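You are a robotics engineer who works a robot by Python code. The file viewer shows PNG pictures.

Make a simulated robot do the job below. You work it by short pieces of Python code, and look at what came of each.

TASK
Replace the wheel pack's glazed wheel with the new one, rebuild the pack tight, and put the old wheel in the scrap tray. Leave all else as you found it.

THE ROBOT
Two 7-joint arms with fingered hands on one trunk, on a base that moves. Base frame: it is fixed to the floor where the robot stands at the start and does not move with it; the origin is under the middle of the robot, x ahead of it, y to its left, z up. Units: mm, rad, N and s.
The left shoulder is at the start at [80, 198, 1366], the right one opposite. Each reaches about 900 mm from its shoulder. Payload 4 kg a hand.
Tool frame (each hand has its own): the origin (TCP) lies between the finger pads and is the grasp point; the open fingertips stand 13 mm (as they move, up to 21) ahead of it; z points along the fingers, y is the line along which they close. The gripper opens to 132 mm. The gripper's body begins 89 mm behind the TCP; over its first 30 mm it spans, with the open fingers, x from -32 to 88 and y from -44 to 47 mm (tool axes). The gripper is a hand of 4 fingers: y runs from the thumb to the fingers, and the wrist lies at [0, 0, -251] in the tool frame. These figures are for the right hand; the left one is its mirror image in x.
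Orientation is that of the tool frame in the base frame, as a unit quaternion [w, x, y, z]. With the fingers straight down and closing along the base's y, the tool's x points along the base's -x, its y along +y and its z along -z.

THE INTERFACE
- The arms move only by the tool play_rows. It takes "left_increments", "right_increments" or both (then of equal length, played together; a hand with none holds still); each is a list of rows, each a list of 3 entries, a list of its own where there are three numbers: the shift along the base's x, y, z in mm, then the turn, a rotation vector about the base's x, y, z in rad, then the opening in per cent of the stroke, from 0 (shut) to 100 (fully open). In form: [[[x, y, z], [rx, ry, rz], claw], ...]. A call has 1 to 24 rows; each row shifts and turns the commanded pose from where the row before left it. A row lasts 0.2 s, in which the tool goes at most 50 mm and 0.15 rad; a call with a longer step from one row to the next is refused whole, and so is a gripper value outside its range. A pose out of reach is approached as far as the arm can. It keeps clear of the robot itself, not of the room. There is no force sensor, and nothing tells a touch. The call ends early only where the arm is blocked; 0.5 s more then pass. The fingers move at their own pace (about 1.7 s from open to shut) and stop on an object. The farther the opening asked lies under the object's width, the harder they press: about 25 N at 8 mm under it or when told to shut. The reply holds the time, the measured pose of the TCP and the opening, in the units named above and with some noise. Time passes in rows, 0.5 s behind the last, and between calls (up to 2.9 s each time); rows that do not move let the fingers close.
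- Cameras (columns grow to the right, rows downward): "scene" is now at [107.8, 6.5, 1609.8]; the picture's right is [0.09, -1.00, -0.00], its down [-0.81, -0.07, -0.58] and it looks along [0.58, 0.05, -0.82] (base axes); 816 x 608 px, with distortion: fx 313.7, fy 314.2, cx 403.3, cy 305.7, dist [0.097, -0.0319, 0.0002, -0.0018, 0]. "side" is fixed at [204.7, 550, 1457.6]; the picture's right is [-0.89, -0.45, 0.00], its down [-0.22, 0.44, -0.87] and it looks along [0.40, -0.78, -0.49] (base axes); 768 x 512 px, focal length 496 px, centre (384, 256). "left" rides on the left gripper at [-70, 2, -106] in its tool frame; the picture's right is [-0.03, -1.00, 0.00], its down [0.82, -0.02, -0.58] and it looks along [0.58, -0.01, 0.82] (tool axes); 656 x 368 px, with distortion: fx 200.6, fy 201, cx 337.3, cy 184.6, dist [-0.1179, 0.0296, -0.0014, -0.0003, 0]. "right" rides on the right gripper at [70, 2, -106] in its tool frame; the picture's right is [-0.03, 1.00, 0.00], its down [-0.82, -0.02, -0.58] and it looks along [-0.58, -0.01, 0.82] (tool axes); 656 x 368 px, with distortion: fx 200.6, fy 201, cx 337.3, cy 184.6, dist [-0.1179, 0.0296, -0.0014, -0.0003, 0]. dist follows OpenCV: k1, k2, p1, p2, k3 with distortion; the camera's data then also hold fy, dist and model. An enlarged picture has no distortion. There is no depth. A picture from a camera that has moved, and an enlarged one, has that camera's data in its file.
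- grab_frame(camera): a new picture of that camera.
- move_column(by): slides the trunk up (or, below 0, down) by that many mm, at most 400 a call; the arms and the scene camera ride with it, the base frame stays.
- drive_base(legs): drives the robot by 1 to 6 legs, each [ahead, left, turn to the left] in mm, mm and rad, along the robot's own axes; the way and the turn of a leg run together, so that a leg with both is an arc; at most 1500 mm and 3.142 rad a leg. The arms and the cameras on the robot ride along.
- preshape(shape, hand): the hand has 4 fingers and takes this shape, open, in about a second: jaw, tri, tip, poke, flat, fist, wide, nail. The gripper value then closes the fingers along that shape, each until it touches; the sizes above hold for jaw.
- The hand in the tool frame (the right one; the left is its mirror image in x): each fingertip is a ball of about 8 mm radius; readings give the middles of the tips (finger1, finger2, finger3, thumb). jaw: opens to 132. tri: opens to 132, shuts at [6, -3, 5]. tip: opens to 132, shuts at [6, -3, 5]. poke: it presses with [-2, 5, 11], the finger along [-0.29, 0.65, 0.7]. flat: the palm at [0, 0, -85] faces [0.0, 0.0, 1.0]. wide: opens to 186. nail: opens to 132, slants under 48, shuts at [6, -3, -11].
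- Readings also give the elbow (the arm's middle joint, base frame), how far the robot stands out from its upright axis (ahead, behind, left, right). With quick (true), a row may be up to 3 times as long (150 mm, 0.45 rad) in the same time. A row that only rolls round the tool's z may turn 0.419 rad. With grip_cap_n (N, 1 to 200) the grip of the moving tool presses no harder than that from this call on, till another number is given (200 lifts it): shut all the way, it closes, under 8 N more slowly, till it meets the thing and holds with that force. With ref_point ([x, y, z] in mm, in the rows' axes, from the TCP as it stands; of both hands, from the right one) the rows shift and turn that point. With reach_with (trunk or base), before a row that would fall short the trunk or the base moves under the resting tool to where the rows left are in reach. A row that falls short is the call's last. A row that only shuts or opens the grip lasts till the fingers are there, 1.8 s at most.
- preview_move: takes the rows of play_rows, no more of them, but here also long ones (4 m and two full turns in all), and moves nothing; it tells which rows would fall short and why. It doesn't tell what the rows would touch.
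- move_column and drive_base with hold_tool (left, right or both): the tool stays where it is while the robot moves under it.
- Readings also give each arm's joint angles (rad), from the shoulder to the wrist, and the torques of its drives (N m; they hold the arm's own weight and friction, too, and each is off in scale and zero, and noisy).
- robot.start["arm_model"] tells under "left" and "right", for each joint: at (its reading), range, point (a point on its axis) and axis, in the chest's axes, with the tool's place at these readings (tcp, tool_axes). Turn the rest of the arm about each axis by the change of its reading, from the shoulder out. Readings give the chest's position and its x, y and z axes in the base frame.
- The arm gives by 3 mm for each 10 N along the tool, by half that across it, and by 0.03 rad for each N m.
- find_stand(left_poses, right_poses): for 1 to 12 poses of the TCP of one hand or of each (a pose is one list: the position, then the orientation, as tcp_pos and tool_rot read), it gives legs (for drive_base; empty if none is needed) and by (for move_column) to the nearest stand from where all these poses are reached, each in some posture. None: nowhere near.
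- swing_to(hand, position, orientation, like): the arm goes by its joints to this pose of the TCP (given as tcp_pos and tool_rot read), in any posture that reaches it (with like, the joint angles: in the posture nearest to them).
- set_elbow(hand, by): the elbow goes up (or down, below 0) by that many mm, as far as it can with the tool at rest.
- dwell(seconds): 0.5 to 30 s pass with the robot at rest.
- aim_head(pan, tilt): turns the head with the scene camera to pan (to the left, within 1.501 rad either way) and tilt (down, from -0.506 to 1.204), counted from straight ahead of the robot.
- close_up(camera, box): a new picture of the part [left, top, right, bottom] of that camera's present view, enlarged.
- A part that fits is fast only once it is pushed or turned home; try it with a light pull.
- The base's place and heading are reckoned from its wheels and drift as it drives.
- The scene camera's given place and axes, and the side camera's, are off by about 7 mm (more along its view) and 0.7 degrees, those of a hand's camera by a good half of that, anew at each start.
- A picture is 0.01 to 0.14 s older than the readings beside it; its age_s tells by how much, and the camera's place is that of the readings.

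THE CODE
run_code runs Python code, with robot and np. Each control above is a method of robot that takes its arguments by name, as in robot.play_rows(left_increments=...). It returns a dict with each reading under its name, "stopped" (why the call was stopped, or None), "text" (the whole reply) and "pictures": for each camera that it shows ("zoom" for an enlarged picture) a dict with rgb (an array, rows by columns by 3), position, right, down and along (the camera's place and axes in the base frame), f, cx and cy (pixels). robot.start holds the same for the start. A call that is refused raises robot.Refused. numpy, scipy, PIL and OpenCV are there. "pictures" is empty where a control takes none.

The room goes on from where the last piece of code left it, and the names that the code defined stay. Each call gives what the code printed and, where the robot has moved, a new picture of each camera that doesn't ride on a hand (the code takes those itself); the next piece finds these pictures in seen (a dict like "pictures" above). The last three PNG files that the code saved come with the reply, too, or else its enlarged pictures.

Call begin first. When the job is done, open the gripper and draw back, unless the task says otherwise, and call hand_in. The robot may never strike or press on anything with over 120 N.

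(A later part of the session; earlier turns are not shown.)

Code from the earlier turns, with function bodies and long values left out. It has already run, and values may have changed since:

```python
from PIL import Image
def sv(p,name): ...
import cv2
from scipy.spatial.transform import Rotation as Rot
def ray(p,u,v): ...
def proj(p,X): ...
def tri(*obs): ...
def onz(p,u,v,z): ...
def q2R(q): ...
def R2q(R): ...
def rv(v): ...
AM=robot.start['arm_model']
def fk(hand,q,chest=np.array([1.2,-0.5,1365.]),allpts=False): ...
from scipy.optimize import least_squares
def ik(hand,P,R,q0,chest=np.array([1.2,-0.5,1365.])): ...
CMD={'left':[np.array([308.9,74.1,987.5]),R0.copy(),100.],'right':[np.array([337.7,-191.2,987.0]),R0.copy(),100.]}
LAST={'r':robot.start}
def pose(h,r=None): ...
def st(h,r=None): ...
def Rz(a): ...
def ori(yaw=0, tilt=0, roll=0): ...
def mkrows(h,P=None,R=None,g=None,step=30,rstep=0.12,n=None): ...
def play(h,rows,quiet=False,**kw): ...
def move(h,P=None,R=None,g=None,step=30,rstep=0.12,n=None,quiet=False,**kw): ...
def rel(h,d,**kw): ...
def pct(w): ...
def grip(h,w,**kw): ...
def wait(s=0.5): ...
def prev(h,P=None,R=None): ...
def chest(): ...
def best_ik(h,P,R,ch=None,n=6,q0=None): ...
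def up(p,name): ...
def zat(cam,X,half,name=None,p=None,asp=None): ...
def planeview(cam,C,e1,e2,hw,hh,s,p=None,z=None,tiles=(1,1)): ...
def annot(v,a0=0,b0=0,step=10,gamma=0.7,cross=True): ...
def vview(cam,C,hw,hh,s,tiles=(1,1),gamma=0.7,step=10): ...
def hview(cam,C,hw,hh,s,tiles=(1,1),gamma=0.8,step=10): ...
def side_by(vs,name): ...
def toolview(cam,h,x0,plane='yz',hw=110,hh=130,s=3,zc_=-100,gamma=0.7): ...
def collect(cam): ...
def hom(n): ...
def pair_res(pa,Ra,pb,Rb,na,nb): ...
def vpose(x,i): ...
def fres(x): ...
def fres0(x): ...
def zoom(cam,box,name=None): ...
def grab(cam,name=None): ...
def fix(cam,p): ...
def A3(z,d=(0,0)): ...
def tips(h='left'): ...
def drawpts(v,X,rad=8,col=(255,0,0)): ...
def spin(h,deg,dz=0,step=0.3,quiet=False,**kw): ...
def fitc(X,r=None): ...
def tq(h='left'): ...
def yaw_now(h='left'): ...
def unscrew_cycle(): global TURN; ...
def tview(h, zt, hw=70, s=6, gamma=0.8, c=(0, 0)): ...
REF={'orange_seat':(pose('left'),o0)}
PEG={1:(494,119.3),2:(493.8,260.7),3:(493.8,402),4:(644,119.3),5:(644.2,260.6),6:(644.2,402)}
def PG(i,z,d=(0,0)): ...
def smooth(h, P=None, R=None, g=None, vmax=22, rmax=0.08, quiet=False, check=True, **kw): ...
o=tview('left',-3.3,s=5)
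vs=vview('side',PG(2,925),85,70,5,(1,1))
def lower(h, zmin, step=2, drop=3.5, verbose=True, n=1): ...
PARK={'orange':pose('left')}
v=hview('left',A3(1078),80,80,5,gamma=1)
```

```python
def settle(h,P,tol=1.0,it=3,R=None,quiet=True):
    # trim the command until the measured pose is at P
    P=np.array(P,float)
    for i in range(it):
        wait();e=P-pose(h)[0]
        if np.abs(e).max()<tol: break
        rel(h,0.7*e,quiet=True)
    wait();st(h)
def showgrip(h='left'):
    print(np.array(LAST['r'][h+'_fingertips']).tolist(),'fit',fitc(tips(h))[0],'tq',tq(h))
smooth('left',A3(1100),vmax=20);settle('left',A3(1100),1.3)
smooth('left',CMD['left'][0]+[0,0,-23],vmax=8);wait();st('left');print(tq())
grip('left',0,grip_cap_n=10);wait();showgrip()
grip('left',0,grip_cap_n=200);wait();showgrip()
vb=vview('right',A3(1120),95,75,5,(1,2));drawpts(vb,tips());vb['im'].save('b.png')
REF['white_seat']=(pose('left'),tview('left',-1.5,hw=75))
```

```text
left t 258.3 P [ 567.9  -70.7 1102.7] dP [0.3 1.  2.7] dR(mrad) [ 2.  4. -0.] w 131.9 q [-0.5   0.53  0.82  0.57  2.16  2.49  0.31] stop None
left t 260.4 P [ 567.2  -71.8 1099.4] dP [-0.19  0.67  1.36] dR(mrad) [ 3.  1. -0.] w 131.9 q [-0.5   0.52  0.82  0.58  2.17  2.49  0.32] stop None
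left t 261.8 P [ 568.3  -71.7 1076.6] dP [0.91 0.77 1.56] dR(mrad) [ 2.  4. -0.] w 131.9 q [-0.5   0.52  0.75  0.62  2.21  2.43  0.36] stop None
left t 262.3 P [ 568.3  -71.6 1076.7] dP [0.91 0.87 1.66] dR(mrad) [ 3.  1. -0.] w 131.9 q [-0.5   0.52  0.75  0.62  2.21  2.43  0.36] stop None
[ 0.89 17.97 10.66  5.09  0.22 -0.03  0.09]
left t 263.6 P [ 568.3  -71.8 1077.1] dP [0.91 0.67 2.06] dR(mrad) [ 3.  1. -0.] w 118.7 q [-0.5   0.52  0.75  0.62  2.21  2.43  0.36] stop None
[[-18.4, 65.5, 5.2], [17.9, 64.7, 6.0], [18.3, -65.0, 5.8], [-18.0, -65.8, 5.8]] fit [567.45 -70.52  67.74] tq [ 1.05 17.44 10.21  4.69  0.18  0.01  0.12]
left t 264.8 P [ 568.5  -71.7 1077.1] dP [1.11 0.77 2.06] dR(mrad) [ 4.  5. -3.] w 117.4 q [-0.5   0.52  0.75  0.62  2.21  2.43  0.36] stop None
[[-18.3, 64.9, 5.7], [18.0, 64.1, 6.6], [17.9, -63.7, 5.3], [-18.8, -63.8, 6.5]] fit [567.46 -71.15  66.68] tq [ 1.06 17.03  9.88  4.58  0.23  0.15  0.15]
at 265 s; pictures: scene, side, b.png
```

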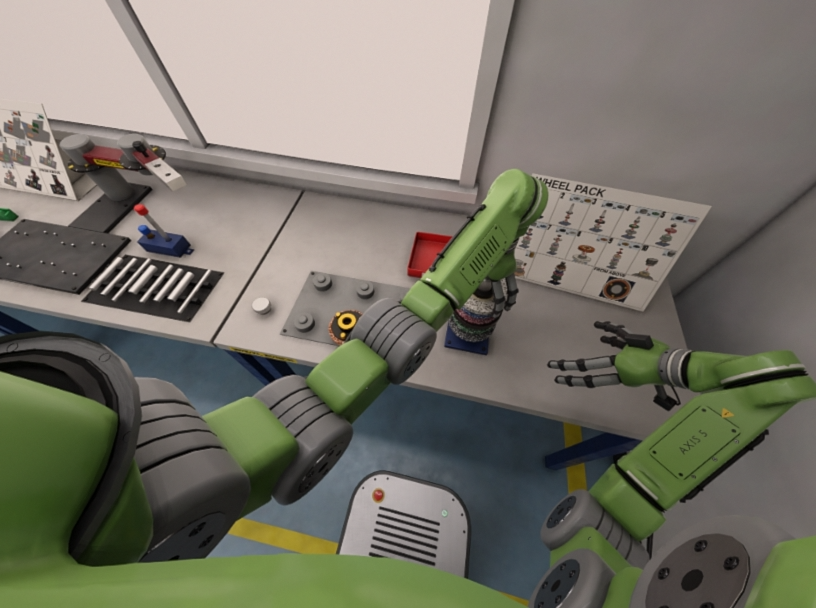

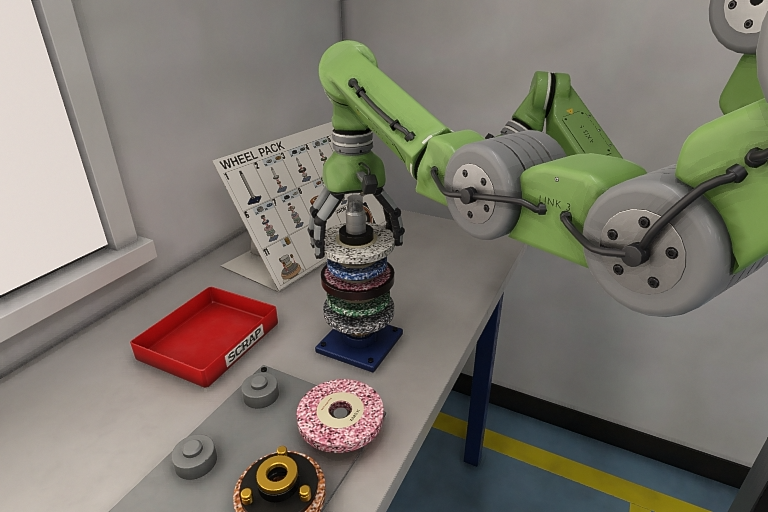

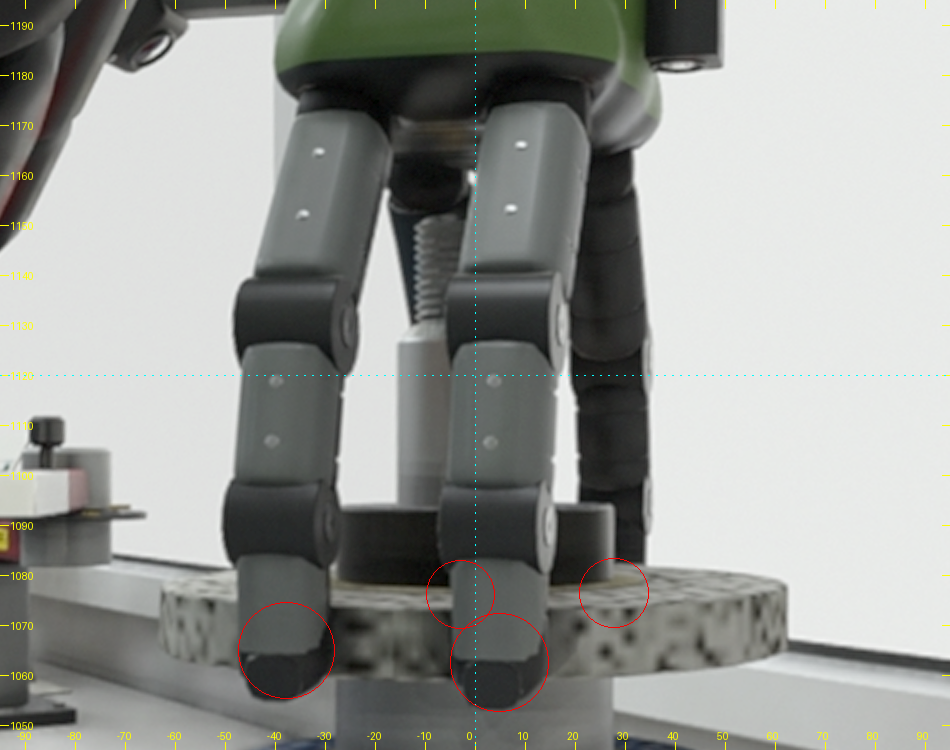

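```python
def load(h='left'): t=tq(h);return t[1]+t[2]+t[3]
def raise_(h,dz,step=10,lim=12):
    l0=load(h);z1=CMD[h][0][2]+dz;first=True
    while CMD[h][0][2]<z1-1e-6:
        s=min(5 if first else step,z1-CMD[h][0][2]);first=False
        rel(h,[0,0,s],n=max(2,int(s/3)),quiet=True);P,R=pose(h)
        print('  P',P,'d',P-CMD[h][0],'dR',np.round(1000*Rot.from_matrix(R@CMD[h][1].T).as_rotvec()),'load %.1f'%load(h),'w',LAST['r'][h+'_grip_width'],'tq',tq(h))
        if load(h)>l0+lim: print('HEAVY');return False
    return True
ok=raise_('left',95,step=15,lim=16)
wait();REF['white_above']=(pose('left'),tview('left',-1.5,hw=75,s=5))
vb=vview('right',A3(1140),85,70,5,(1,2));vs=vview('side',A3(1140),85,70,5,(1,1));side_by([vb,vs],'b.png');side_by([REF['white_seat'][1],REF['white_above'][1]],'a.png')
```

```text
P [ 568.7  -71.9 1079.4] d [ 1.31  0.57 -0.64] dR [ 5.  7. -0.] load 40.2 w 116.6 tq [ 0.95 21.12 12.51  6.57  0.27  0.04  0.14]
  P [ 568.2  -72.7 1096.7] d [ 0.81 -0.23  1.66] dR [ 2.  6. -0.] load 39.7 w 116.2 tq [ 0.41 21.01 12.47  6.18  0.34  0.09  0.13]
  P [ 569.4  -71.8 1111.7] d [2.01 0.67 1.66] dR [ 2.  4. -0.] load 39.6 w 116.2 tq [ 1.21 20.75 12.79  6.07  0.18  0.08  0.06]
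  P [ 569.3  -72.9 1126.2] d [ 1.91 -0.43  1.16] dR [ 4.  5. -0.] load 40.2 w 116.0 tq [ 0.37 21.33 12.38  6.53  0.3  -0.1   0.15]
  P [ 569.3  -71.2 1141.7] d [1.91 1.27 1.66] dR [ 4.  5. -0.] load 40.0 w 116.0 tq [ 0.91 21.38 12.43  6.18  0.24 -0.05  0.13]
  P [ 569.2  -71.9 1156.2] d [1.81 0.57 1.16] dR [ 4.  5. -0.] load 40.1 w 116.0 tq [ 1.   21.43 12.34  6.36  0.27 -0.04  0.09]
  P [ 568.4  -71.9 1170.9] d [1.01 0.57 0.86] dR [ 2.  6. -0.] load 40.1 w 116.0 tq [ 0.95 21.62 12.17  6.31  0.21 -0.07  0.11]
at 275 s; pictures: scene, side, b.png, a.png
```

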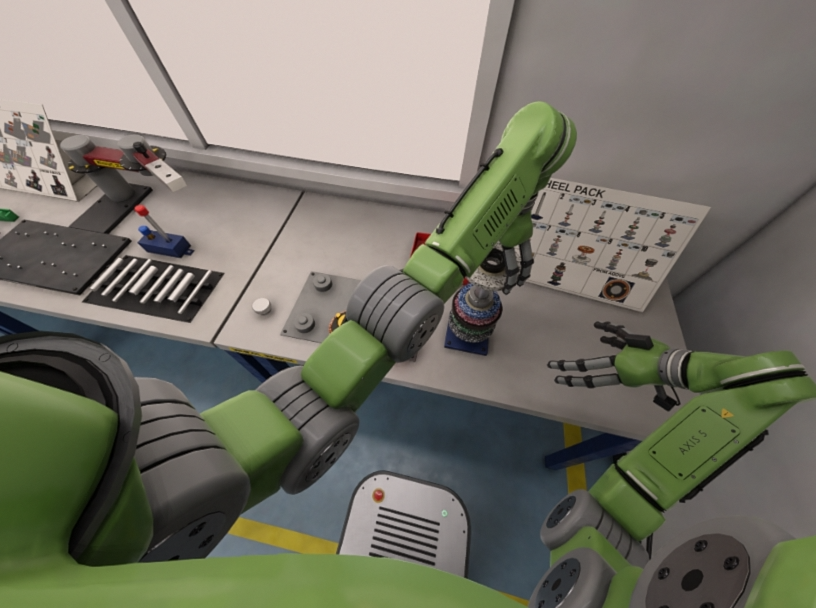

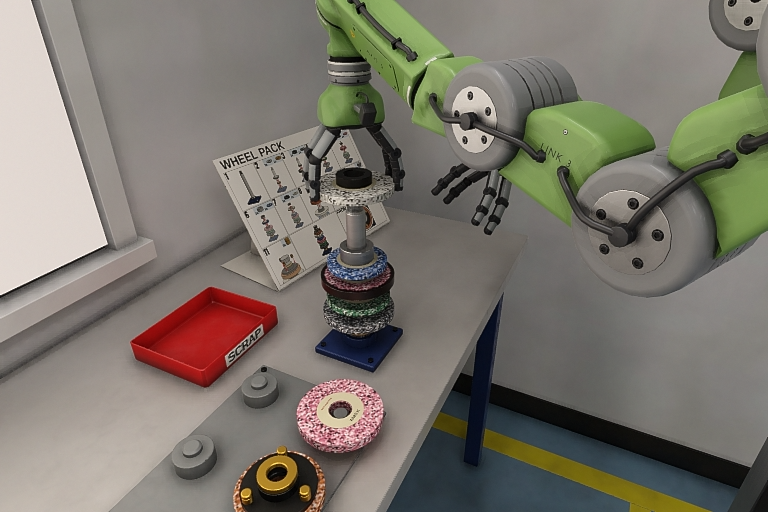

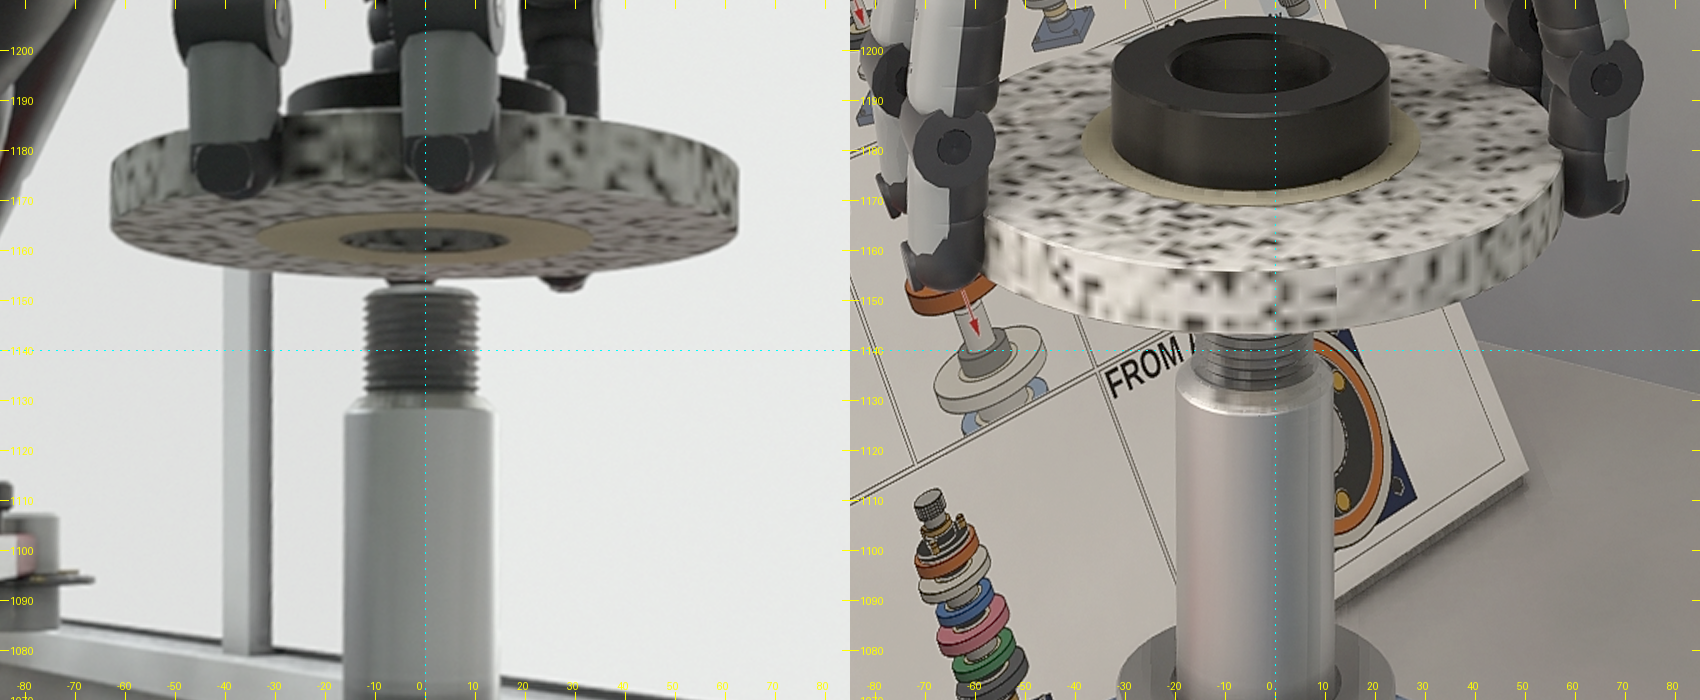

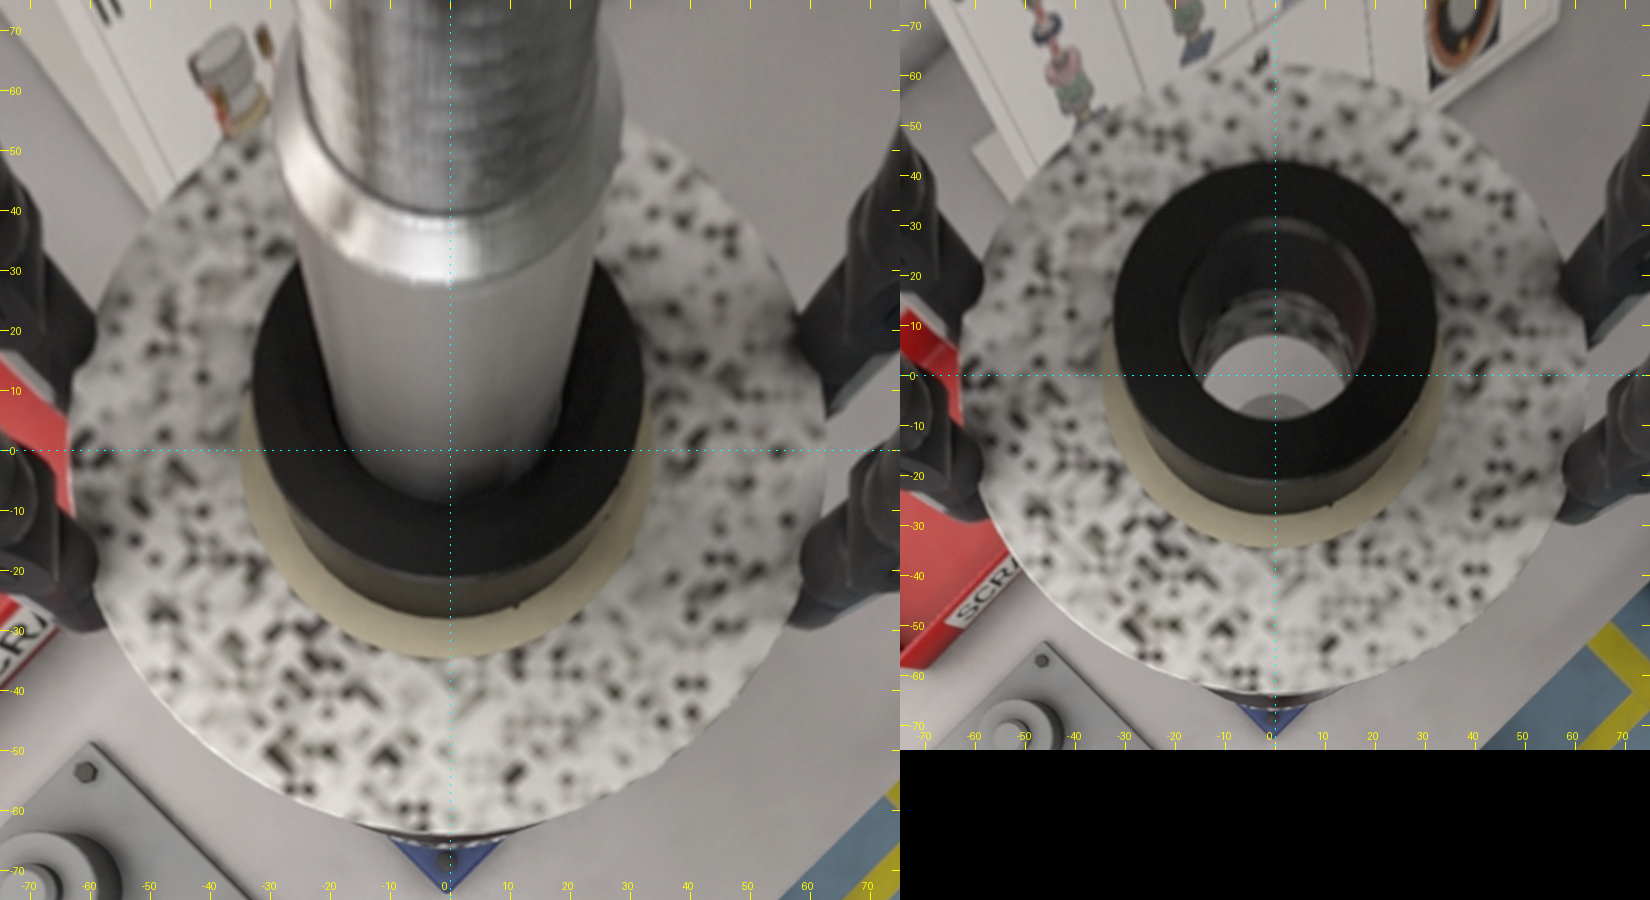

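```python
smooth('left',A3(1180));smooth('left',[590,110,1175]);smooth('left',PG(3,1010));smooth('left',PG(3,925));settle('left',PG(3,925),1.2)
smooth('left',CMD['left'][0]+[0,0,-10],vmax=8)
print(lower('left',892,drop=4))
```

```text
left t 276.3 P [ 566.6  -72.1 1181.1] dP [-1.  -0.4  1.1] dR(mrad) [ 2.  6. -0.] w 116.0 q [-0.5   0.61  1.05  0.33  2.04  2.65  0.18] stop None
left t 279.4 P [ 592.4  110.3 1176.6] dP [2.4 0.3 1.6] dR(mrad) [ 2.  6. -0.] w 116.0 q [-0.17  0.39  1.35  0.26  2.02  2.67 -0.17] stop None
left t 285.4 P [ 493.9  402.5 1010.9] dP [0.1 0.5 0.9] dR(mrad) [ 2.  4. -0.] w 116.0 q [ 0.46 -0.1   1.31  0.56  2.35  2.22 -0.46] stop None
left t 287.1 P [493.7 401.2 926.2] dP [-0.1 -0.8  1.2] dR(mrad) [-0.  4.  1.] w 116.0 q [ 0.46 -0.04  1.05  0.6   2.5   1.97 -0.32] stop None
left t 288.1 P [493.8 401.5 925.7] dP [ 0.  -0.5  0.7] dR(mrad) [-1.  3.  1.] w 116.0 q [ 0.46 -0.04  1.05  0.6   2.5   1.97 -0.32] stop None
left t 289.0 P [494.4 402.7 915.2] dP [0.6 0.7 0.2] dR(mrad) [-0.  4.  1.] w 116.0 q [ 0.46 -0.03  1.02  0.6   2.51  1.93 -0.3 ] stop None
  cmd z 913.0 P [494.7 402.9 913.5] dz 0.5 dR [-1.  3.  1.] load 33.9 tq [ 0.95 14.45 12.59  6.82  0.21 -0.02  0.09]
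  cmd z 911.0 P [494.2 403.2 912.2] dz 1.2 dR [-1.  3.  1.] load 33.9 tq [ 1.18 14.75 12.48  6.67  0.23 -0.04  0.1 ]
  cmd z 909.0 P [494.6 403.2 910.8] dz 1.8 dR [-1.  3.  1.] load 33.9 tq [ 0.98 14.49 12.65  6.76  0.18  0.    0.1 ]
  cmd z 907.0 P [496.1 402.2 908.5] dz 1.5 dR [-1.  3.  1.] load 34.1 tq [ 0.98 14.73 12.63  6.77  0.19 -0.03  0.08]
  cmd z 905.0 P [493.5 400.8 907.3] dz 2.3 dR [-0.  4.  1.] load 33.8 tq [ 1.1  15.32 12.15  6.29  0.07 -0.2   0.08]
  cmd z 903.0 P [494.8 403.  904.5] dz 1.5 dR [-0.  4.  1.] load 35.1 tq [ 1.72 15.21 12.74  7.16 -0.26 -0.64  0.13]
  cmd z 901.0 P [495.1 401.1 902.2] dz 1.2 dR [-1.  3.  1.] load 34.5 tq [ 2.16 15.06 12.57  6.86 -0.44 -0.7   0.07]
  cmd z 899.0 P [495.1 401.  901.8] dz 2.8 dR [-0.  4.  1.] load 32.5 tq [ 1.58 14.88 11.61  5.98 -0.17 -0.38  0.05]
  cmd z 897.0 P [494.2 401.9 902.2] dz 5.2 dR [-3.  3.  1.] load 27.1 tq [ 0.97 12.53  9.82  4.75  0.01 -0.38  0.08]
True
at 295 s; pictures: scene, side
```

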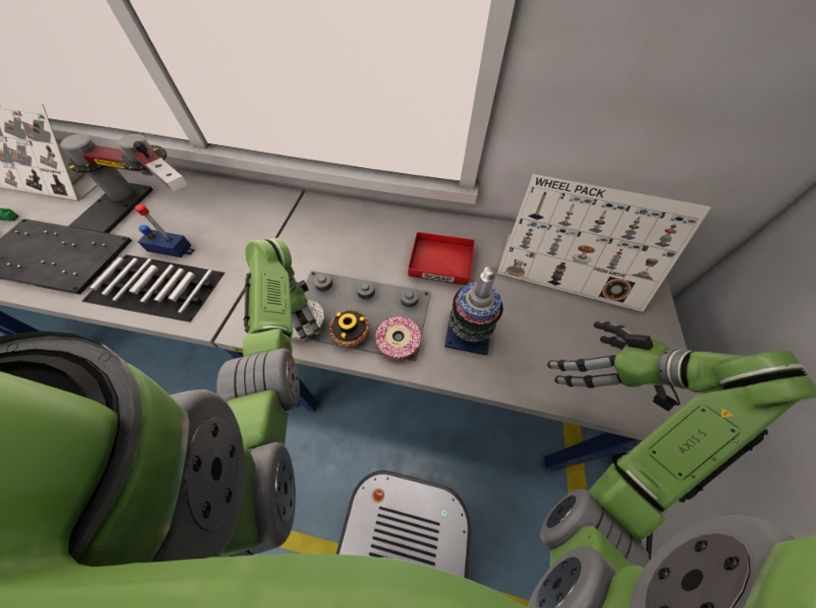

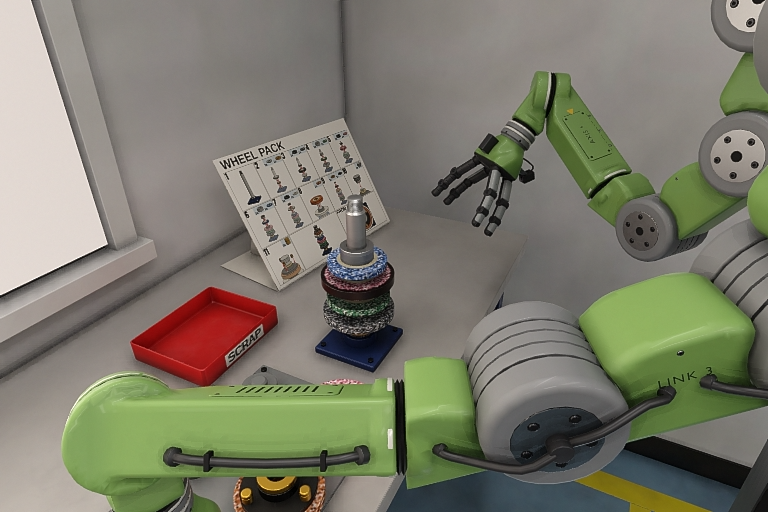

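```python
rel('left',[0,0,2],quiet=True);PARK['white']=pose('left')
grip('left',132);print(tq())
smooth('left',PG(3,1000),vmax=20);wait()
v=hview('left',PG(3,904.3),85,85,4.5,gamma=1);print(v['pos'])
smooth('left',PG(1,1010),vmax=30);wait()
v2=hview('left',PG(1,907.3),85,85,4.5,gamma=1);print(v2['pos']);side_by([v,v2],'a.png')
TH=37;RT=ori(-45,TH,180);HD=np.array([np.cos(np.radians(-45)),np.sin(np.radians(-45)),0])
print(prev('left',PG(1,990),RT))
```

```text
left t 297.3 P [493.9 402.2 901. ] dP [0.1 0.2 2. ] dR(mrad) [-1.  3.  1.] w 132.1 q [ 0.46 -0.01  0.97  0.6   2.54  1.89 -0.28] stop None
[ 0.94 12.58 10.32  5.13  0.21 -0.04  0.1 ]
left t 299.4 P [ 492.8  402.  1001.1] dP [-1.  -0.   1.1] dR(mrad) [-1.  3.  1.] w 132.0 q [ 0.46 -0.09  1.25  0.61  2.36  2.21 -0.46] stop None
[ 445.31  451.25 1111.28]
left t 304.0 P [ 494.5  120.1 1011.7] dP [0.5 0.8 1.7] dR(mrad) [2. 4. 1.] w 132.0 q [-0.18 -0.29  1.33  0.8   2.29  2.33  0.11] stop None
[ 446.67  168.4  1121.32]
left hand would fall short: row 5 (row 5: joint 5 at its end (1 is at the shoulder); short by 4.0 mm and 0.105 rad; another posture of the arm reaches the last pose; with reach_with the robot looks for a place from which the rows are in reach)
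left fingertips at the last pose, as now bent (base frame): [[434.0, 75.0, 975.0], [454.0, 55.0, 998.0], [559.0, 160.0, 998.0], [539.0, 180.0, 976.0]]
at 305 s; pictures: scene, side, a.png
```

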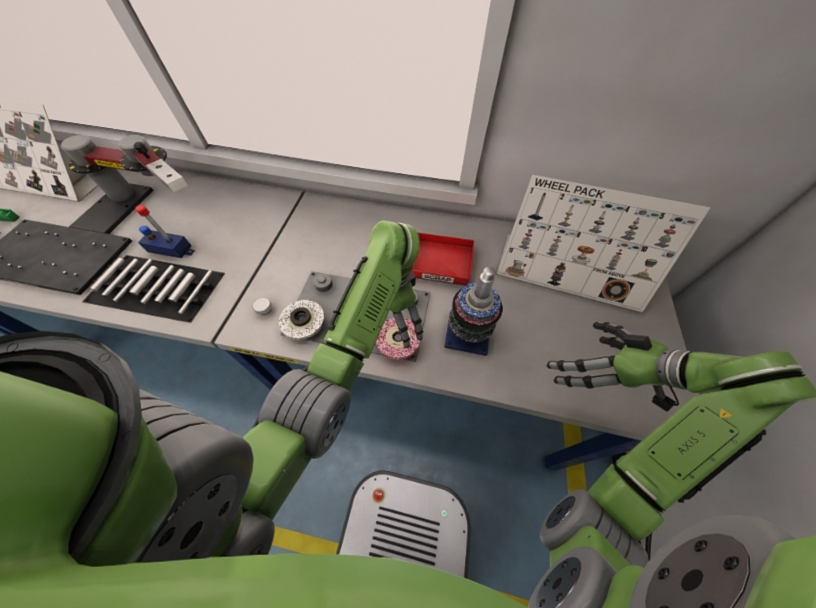

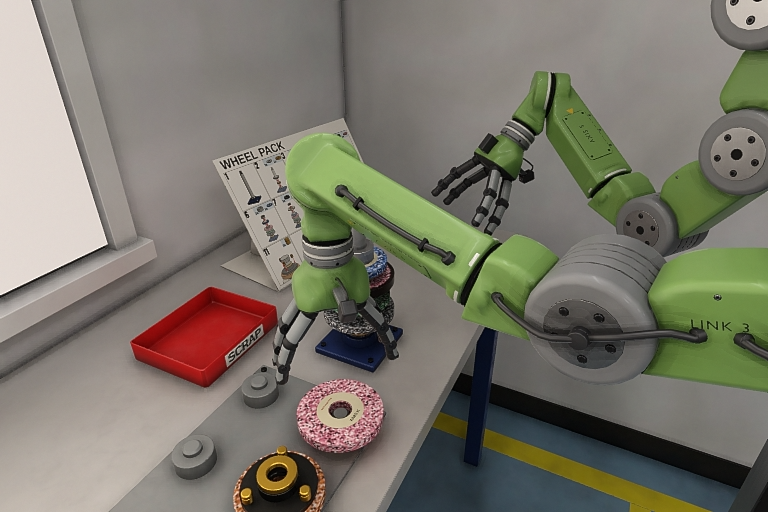

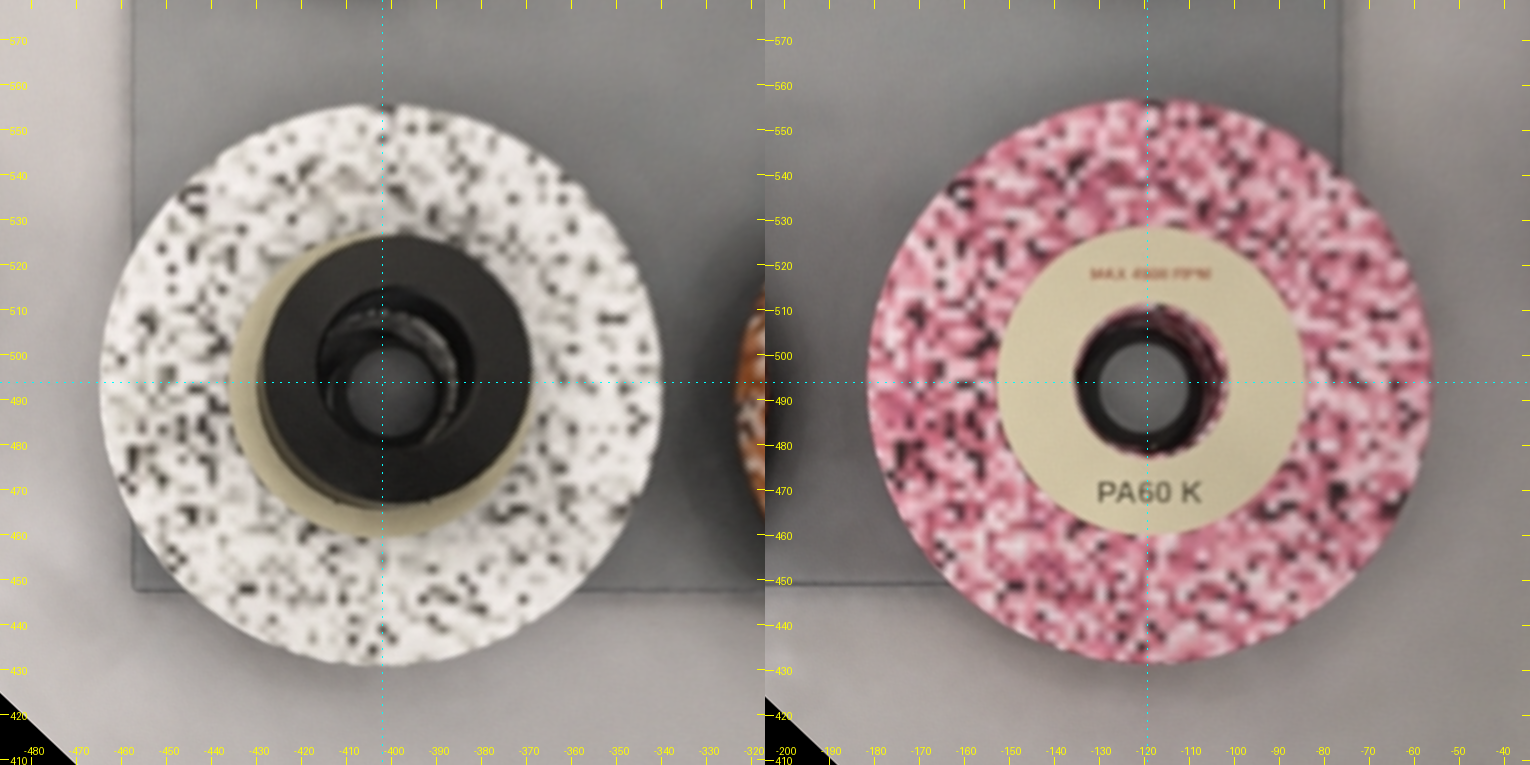

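```python
def ikm(P,R,h='left'):
    # best margin of the wrist joints over the elbow's freedom, in the present wrist branch
    rg=np.array(AM[h]['range']);ch=chest();q0=np.array(LAST['r'][h+'_joint angles'])
    def f(q):
        p,r=fk(h,q,ch);return np.r_[p-P,300*Rot.from_matrix(r@R.T).as_rotvec(),0.02*(q-q0),3*np.maximum(0,0.4-(rg[:,1]-q))**2,3*np.maximum(0,0.4-(q-rg[:,0]))**2]
    s=least_squares(f,np.clip(q0,rg[:,0]+.03,rg[:,1]-.03),bounds=(rg[:,0],rg[:,1]))
    return s.x,np.linalg.norm(s.fun[:6])
for name,P in (('peg1',PG(1,896)),('peg4',PG(4,896)),('peg5',PG(5,896)),('sp low',A3(1000)),('sp hi',A3(1180))):
    for yaw in (-45,-30,-15,0,20,45):
        q,e=ikm(P,ori(yaw,37,180));print(name,yaw,q,'%.1f'%e)
```

```text
peg1 -45 [-0.05  0.05 -0.21  2.01  2.86  1.74  0.34] 61.5
peg1 -30 [-0.14 -0.05 -0.21  2.03  2.86  1.44  0.78] 38.0
peg1 -15 [-0.15 -0.11 -0.21  2.02  2.86  1.24  1.11] 2.9
peg1 0 [-0.29 -0.21 -0.01  1.9   2.6   1.26  1.55] 0.0
peg1 20 [-0.44 -0.53  0.81  1.28  2.27  1.33  2.11] 0.0
peg1 45 [-0.54 -0.32  0.76  1.11  1.99  1.7   2.44] 0.0
peg4 -45 [-0.07  0.45 -0.21  1.52  2.86  1.61  0.41] 76.6
peg4 -30 [-0.11  0.38 -0.21  1.54  2.86  1.38  0.79] 49.5
peg4 -15 [-0.12  0.34 -0.21  1.53  2.86  1.21  1.1 ] 13.1
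peg4 0 [-0.19  0.28 -0.1   1.45  2.69  1.18  1.47] 0.0
peg4 20 [-0.3   0.04  0.63  0.83  2.38  1.18  2.04] 0.0
peg4 45 [-0.38  0.32  0.43  0.67  2.1   1.44  2.49] 0.0
peg5 -45 [ 0.24  0.54 -0.21  1.44  2.86  1.84  0.  ] 90.2
peg5 -30 [ 0.18  0.44 -0.21  1.53  2.86  1.6   0.42] 75.4
peg5 -15 [ 0.14  0.37 -0.21  1.55  2.86  1.37  0.8 ] 47.8
peg5 0 [ 0.13  0.33 -0.21  1.53  2.86  1.2   1.11] 11.1
peg5 20 [0.03 0.22 0.03 1.37 2.59 1.19 1.62] 0.0
peg5 45 [-0.09  0.13  0.57  0.78  2.23  1.29  2.25] 0.0
sp low -45 [-0.41  0.35 -0.21  1.84  2.86  1.65  0.73] 3.6
sp low -30 [-0.5   0.28 -0.1   1.81  2.69  1.59  1.07] 0.0
sp low -15 [-0.59 -0.12  0.74  1.23  2.51  1.47  1.48] 0.0
sp low 0 [-0.68 -0.11  0.87  1.03  2.29  1.52  1.82] 0.0
sp low 20 [-0.75  0.08  0.77  0.9   2.04  1.74  2.12] 0.0
sp low 45 [-0.78  0.42  0.54  0.69  1.83  2.    2.43] 0.0
sp hi -45 [-0.4   0.33  0.37  1.75  2.52  2.32  0.47] 0.0
sp hi -30 [-0.5  -0.07  1.09  1.26  2.49  2.01  0.88] 0.0
sp hi -15 [-0.59 -0.1   1.19  1.15  2.29  1.98  1.18] 0.0
sp hi 0 [-0.67 -0.02  1.14  1.1   2.05  2.07  1.4 ] 0.0
sp hi 20 [-0.75  0.16  1.04  0.96  1.76  2.24  1.63] 0.0
sp hi 45 [-0.78  0.44  0.92  0.66  1.47  2.48  1.88] 0.0
at 305 s; pictures: none, as the robot has not moved
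```

```python
def hd(yaw): return np.array([np.cos(np.radians(yaw)),np.sin(np.radians(yaw)),0])
RP=ori(45,37,180);RS=ori(0,37,180)
def gp(C,yaw): return np.array(C,float)-1*hd(yaw)+[0,0,-3.8]
NEWC=np.array([494.2,118.8,899.3])
smooth('left',[494,119,1010],ori(0,10,180),rmax=0.12)
smooth('left',gp(NEWC,45)+[0,0,90],RP,rmax=0.12)
smooth('left',gp(NEWC,45)+[0,0,35]);settle('left',gp(NEWC,45)+[0,0,35],1.2)
print(tips())
vs=vview('side',NEWC+[0,0,40],110,90,4,(1,1));vs['im'].save('a.png');grab('left','b.png')
```

```text
left t 307.0 P [ 494.7  120.1 1010.9] dP [0.7 1.1 0.9] dR(mrad) [-2.  6.  4.] w 132.0 q [-0.2  -0.38  1.15  1.17  2.32  2.22  0.98] stop None
left t 309.7 P [493.1 117.3 987.1] dP [-0.39 -0.79  1.6 ] dR(mrad) [-4.  6. -7.] w 132.0 q [-0.54 -0.36  0.86  1.33  1.86  2.    2.13] stop None
left t 311.0 P [493.9 119.  932.3] dP [0.41 0.91 1.8 ] dR(mrad) [-4.  6. -5.] w 132.0 q [-0.54 -0.3   0.72  1.29  1.93  1.87  2.26] stop None
left t 314.1 P [494.  118.1 930.4] dP [0.66 1.7  1.37] dR(mrad) [-2.  7. -4.] w 132.0 q [-0.55 -0.3   0.72  1.29  1.93  1.87  2.27] stop None
[[538.22  57.94 914.92]
 [558.33  77.5  937.52]
 [454.37 182.99 936.7 ]
 [433.19 162.5  916.16]]
at 314 s; pictures: scene, side, a.png, b.png
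```

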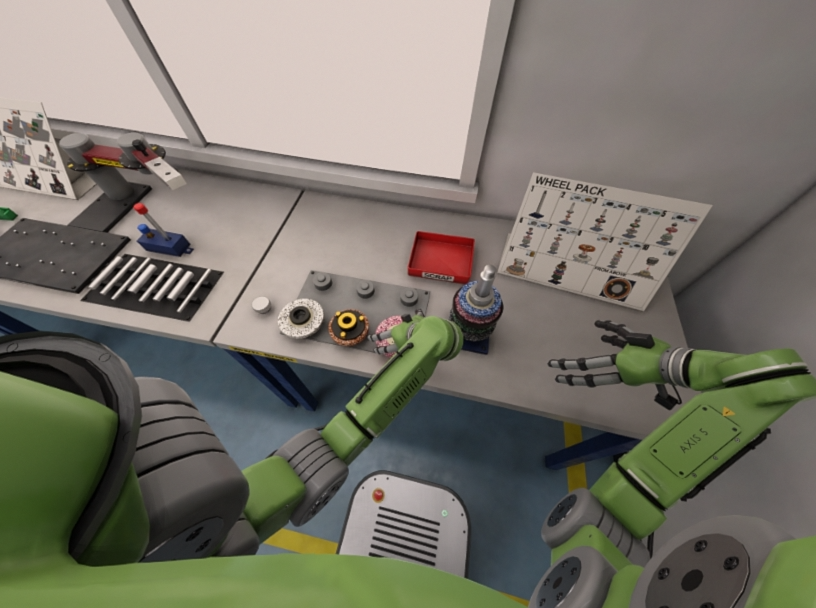

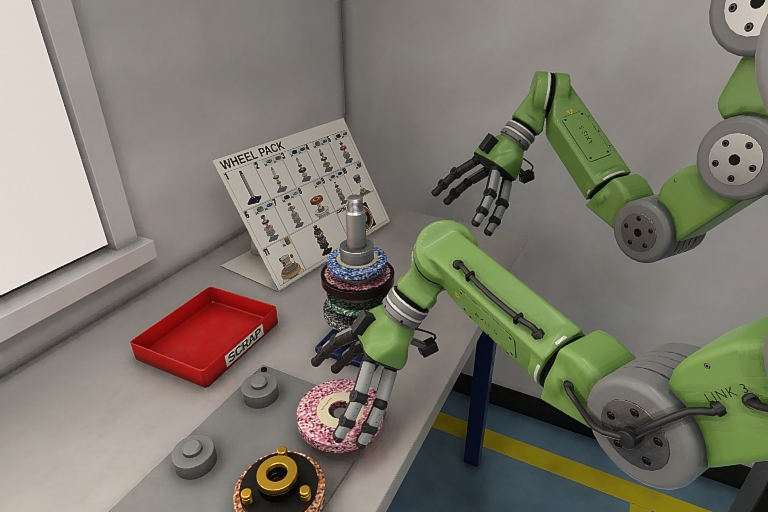

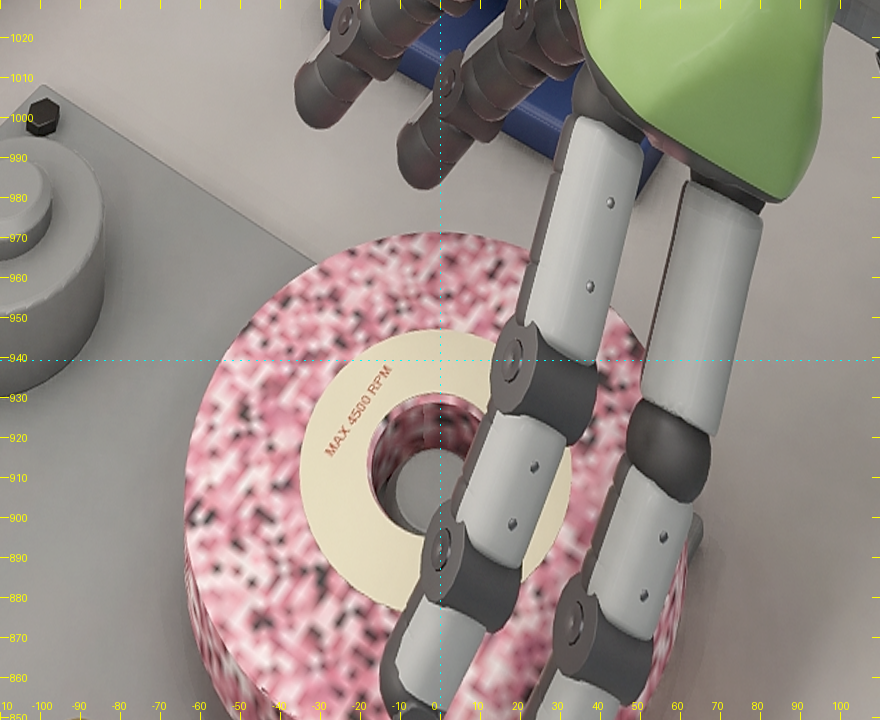

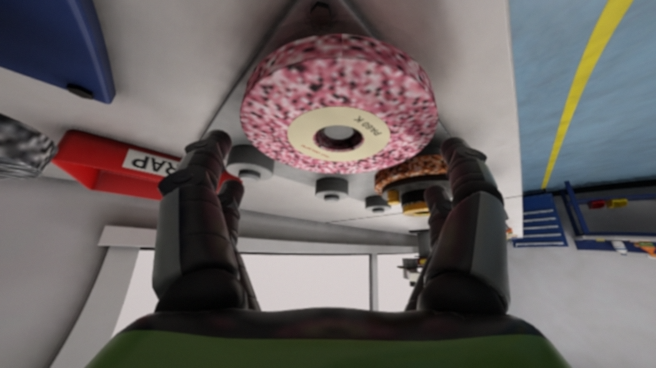

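```python
smooth('left',CMD['left'][0]+[0,0,-35],vmax=10);wait();st('left');print(tq())
grip('left',0,grip_cap_n=10);wait();showgrip()
grip('left',0,grip_cap_n=200);wait();showgrip();st('left');print(tips())
def wview(C,hw=75,hh=45,s=7,h='left'):
    return vview(h,C,hw,hh,s,(1,1),gamma=0.9)
p0=grab('left');g0=pose('left')
z0=zoom('left',[200,40,480,230]);up(z0,'a.png')
raise_('left',7,step=7);wait();showgrip()
z1=zoom('left',[200,40,480,230])
side_by([Image.fromarray(z0['rgb'][::-1,::-1]),Image.fromarray(z1['rgb'][::-1,::-1])],'a.png')
vs=vview('side',NEWC+[0,0,20],110,90,4,(1,1));vs['im'].save('b.png')
```

```text
left t 315.7 P [492.9 117.8 895.3] dP [-0.44  1.4   1.27] dR(mrad) [-2.  5. -4.] w 132.0 q [-0.55 -0.26  0.63  1.25  1.97  1.76  2.37] stop None
left t 316.2 P [492.8 117.9 895.3] dP [-0.54  1.5   1.27] dR(mrad) [-2.  5. -4.] w 132.0 q [-0.55 -0.26  0.63  1.25  1.97  1.76  2.37] stop None
[ 0.96  8.    8.09  5.22 -0.39 -0.37  0.09]
left t 317.3 P [492.6 118.2 895.1] dP [-0.74  1.8   1.07] dR(mrad) [-2.  7. -4.] w 117.2 q [-0.55 -0.26  0.63  1.25  1.97  1.76  2.37] stop None
[[-18.5, 63.2, 5.5], [17.7, 65.4, 6.6], [18.3, -65.9, 5.2], [-18.8, -65.2, 6.5]] fit [496.81 123.    66.64] tq [ 0.96  8.58  8.96  6.17 -0.53 -0.72  0.1 ]
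left t 318.4 P [492.8 118.2 894.9] dP [-0.54  1.8   0.87] dR(mrad) [ 1.  6. -6.] w 114.3 q [-0.55 -0.26  0.63  1.25  1.97  1.76  2.37] stop None
[[-17.6, 62.1, 5.9], [17.7, 65.4, 6.6], [18.0, -65.4, 5.6], [-20.4, -62.1, 6.6]] fit [500.03 125.58  65.83] tq [ 0.88  9.06  9.16  6.13 -0.59 -0.71  0.07]
left t 318.9 P [492.8 118.2 894.8] dP [-0.54  1.8   0.77] dR(mrad) [ 1.  6. -6.] w 113.6 q [-0.55 -0.26  0.63  1.25  1.97  1.76  2.37] stop None
[[528.9   66.67 879.24]
 [551.69  84.43 899.8 ]
 [459.47 177.18 901.4 ]
 [440.27 153.71 877.59]]
  P [493.7 118.2 899.2] d [0.36 1.8  0.17] dR [-3.  9. -4.] load 25.6 w 113.6 tq [ 1.38  8.99  9.9   6.75 -0.99 -0.74  0.04]
  P [494.2 117.7 902.3] d [0.86 1.3  1.27] dR [-3.  9. -4.] load 25.4 w 113.6 tq [ 1.2   9.46  9.56  6.37 -0.93 -0.72  0.11]
[[-17.8, 60.7, 5.7], [17.7, 65.4, 6.6], [17.8, -65.6, 5.2], [-19.1, -61.7, 6.7]] fit [502.91 126.91  65.69] tq [ 0.95  9.49  9.64  6.44 -0.95 -0.76  0.08]
at 321 s; pictures: scene, side, a.png, b.png
```

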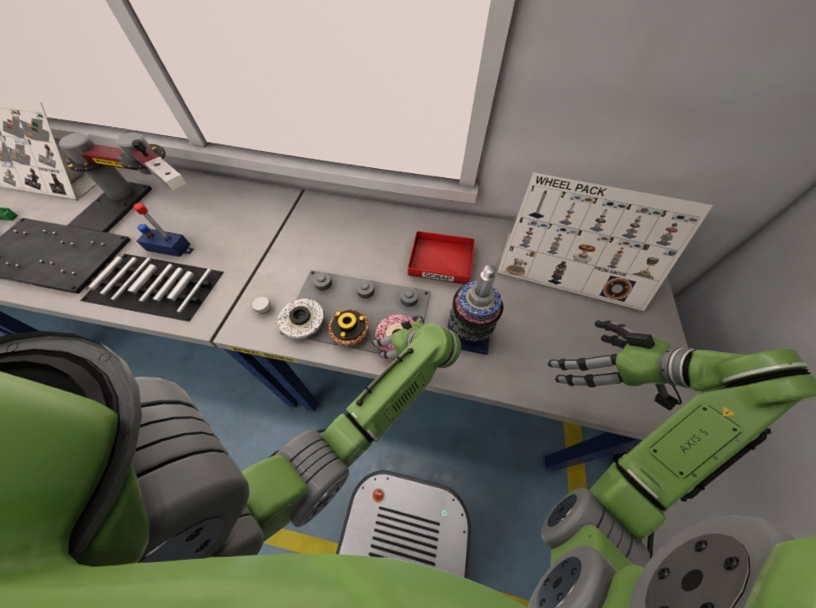

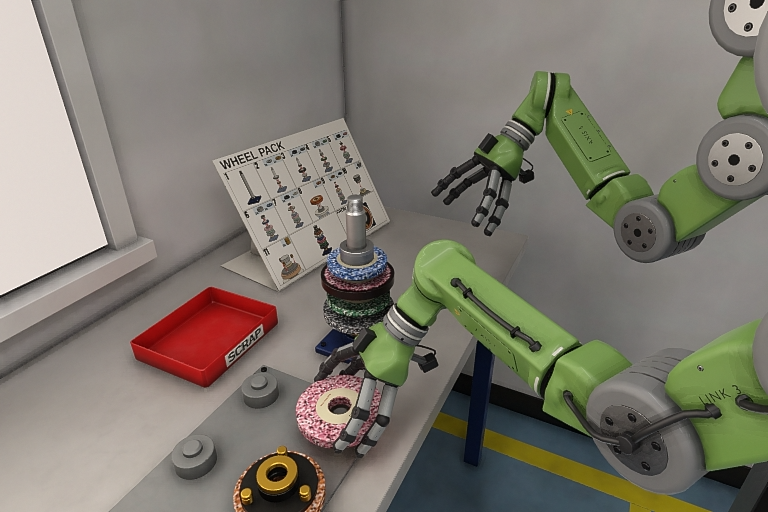

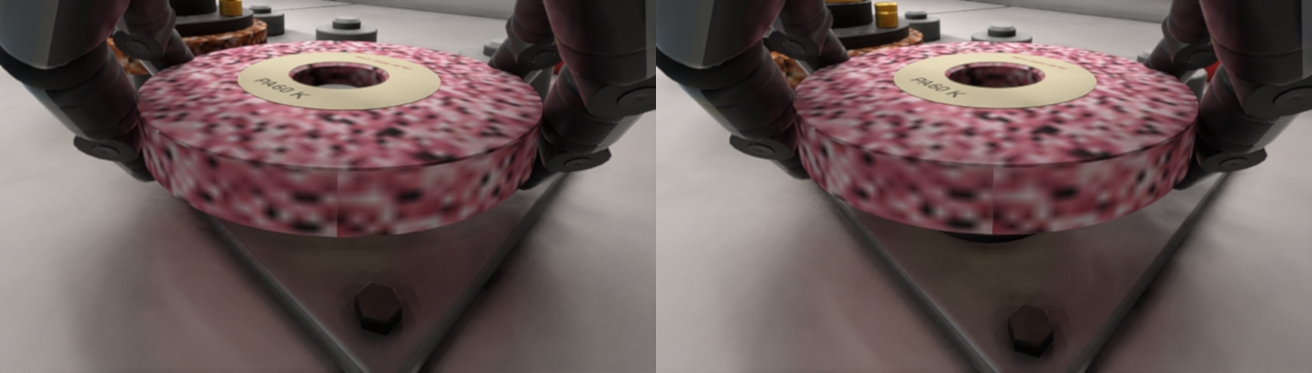

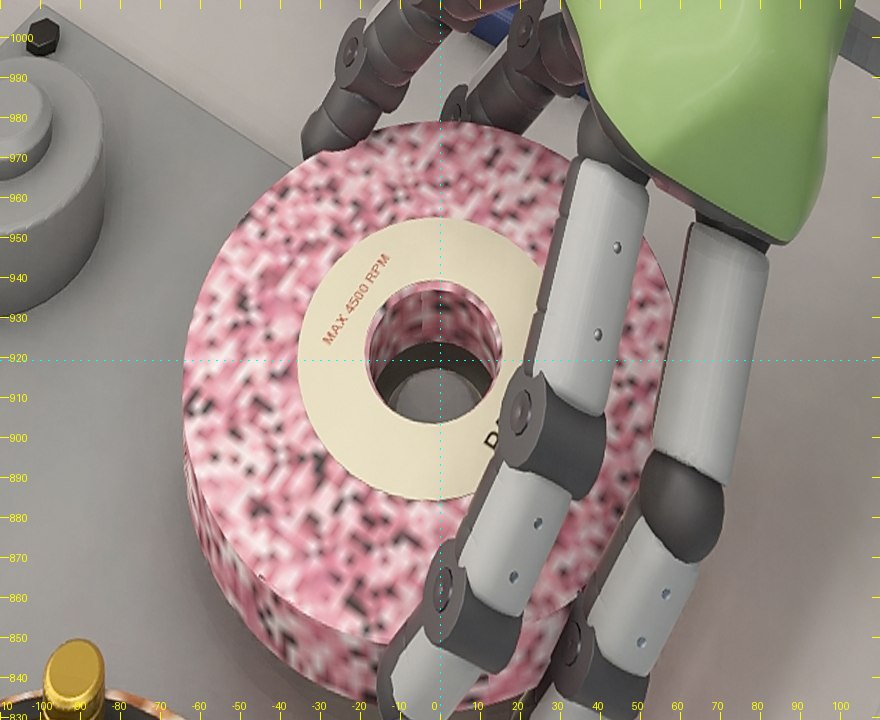

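```python
wait(12);showgrip()
z2=zoom('left',[200,40,480,230])
side_by([Image.fromarray(z1['rgb'][::-1,::-1]),Image.fromarray(z2['rgb'][::-1,::-1])],'a.png')
def shift(a,b,pts,w=24):
    out=[]
    A=cv2.cvtColor(a['rgb'],cv2.COLOR_RGB2GRAY);B=cv2.cvtColor(b['rgb'],cv2.COLOR_RGB2GRAY)
    q,s,_=cv2.calcOpticalFlowPyrLK(A,B,np.float32(pts),None,winSize=(w,w),maxLevel=2)
    return (q-np.float32(pts)).round(1).tolist()
pts=[[318,175],[318,235],[200,275],[440,275],[318,318]]
print(shift(z0,z1,pts));print(shift(z1,z2,pts))
print(lower('left',888,drop=3))
```

```text
[[-17.8, 60.7, 5.7], [17.7, 65.4, 6.6], [17.8, -65.6, 5.2], [-18.8, -62.9, 6.2]] fit [501.81 126.21  65.81] tq [ 0.96  9.46  9.74  6.54 -0.97 -0.75  0.08]
[[0.6000000238418579, 3.200000047683716], [0.20000000298023224, 2.4000000953674316], [0.10000000149011612, 0.8999999761581421], [0.0, 1.2999999523162842], [-0.10000000149011612, -0.30000001192092896]]
[[0.6000000238418579, 1.899999976158142], [0.6000000238418579, 1.5], [0.30000001192092896, 0.6000000238418579], [0.20000000298023224, 1.0], [0.10000000149011612, 0.0]]
  cmd z 899.0 P [494.  116.9 900.2] dz 1.2 dR [-3.  9. -4.] load 25.9 tq [ 0.92  9.32  9.68  6.87 -0.89 -0.86  0.13]
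  cmd z 897.0 P [493.3 117.1 898.6] dz 1.6 dR [-3.  9. -4.] load 25.6 tq [ 0.89  9.28  9.73  6.63 -0.95 -0.73  0.05]
  cmd z 895.0 P [492.7 115.2 896.1] dz 1.1 dR [-3.  9. -4.] load 25.6 tq [ 0.83  9.5   9.57  6.56 -0.96 -0.71  0.08]
  cmd z 893.0 P [493.3 118.2 894.9] dz 1.9 dR [-1.  3. -5.] load 22.4 tq [ 0.8   8.65  8.36  5.37 -0.54 -0.35  0.12]
True
at 336 s; pictures: scene, side, a.png
```

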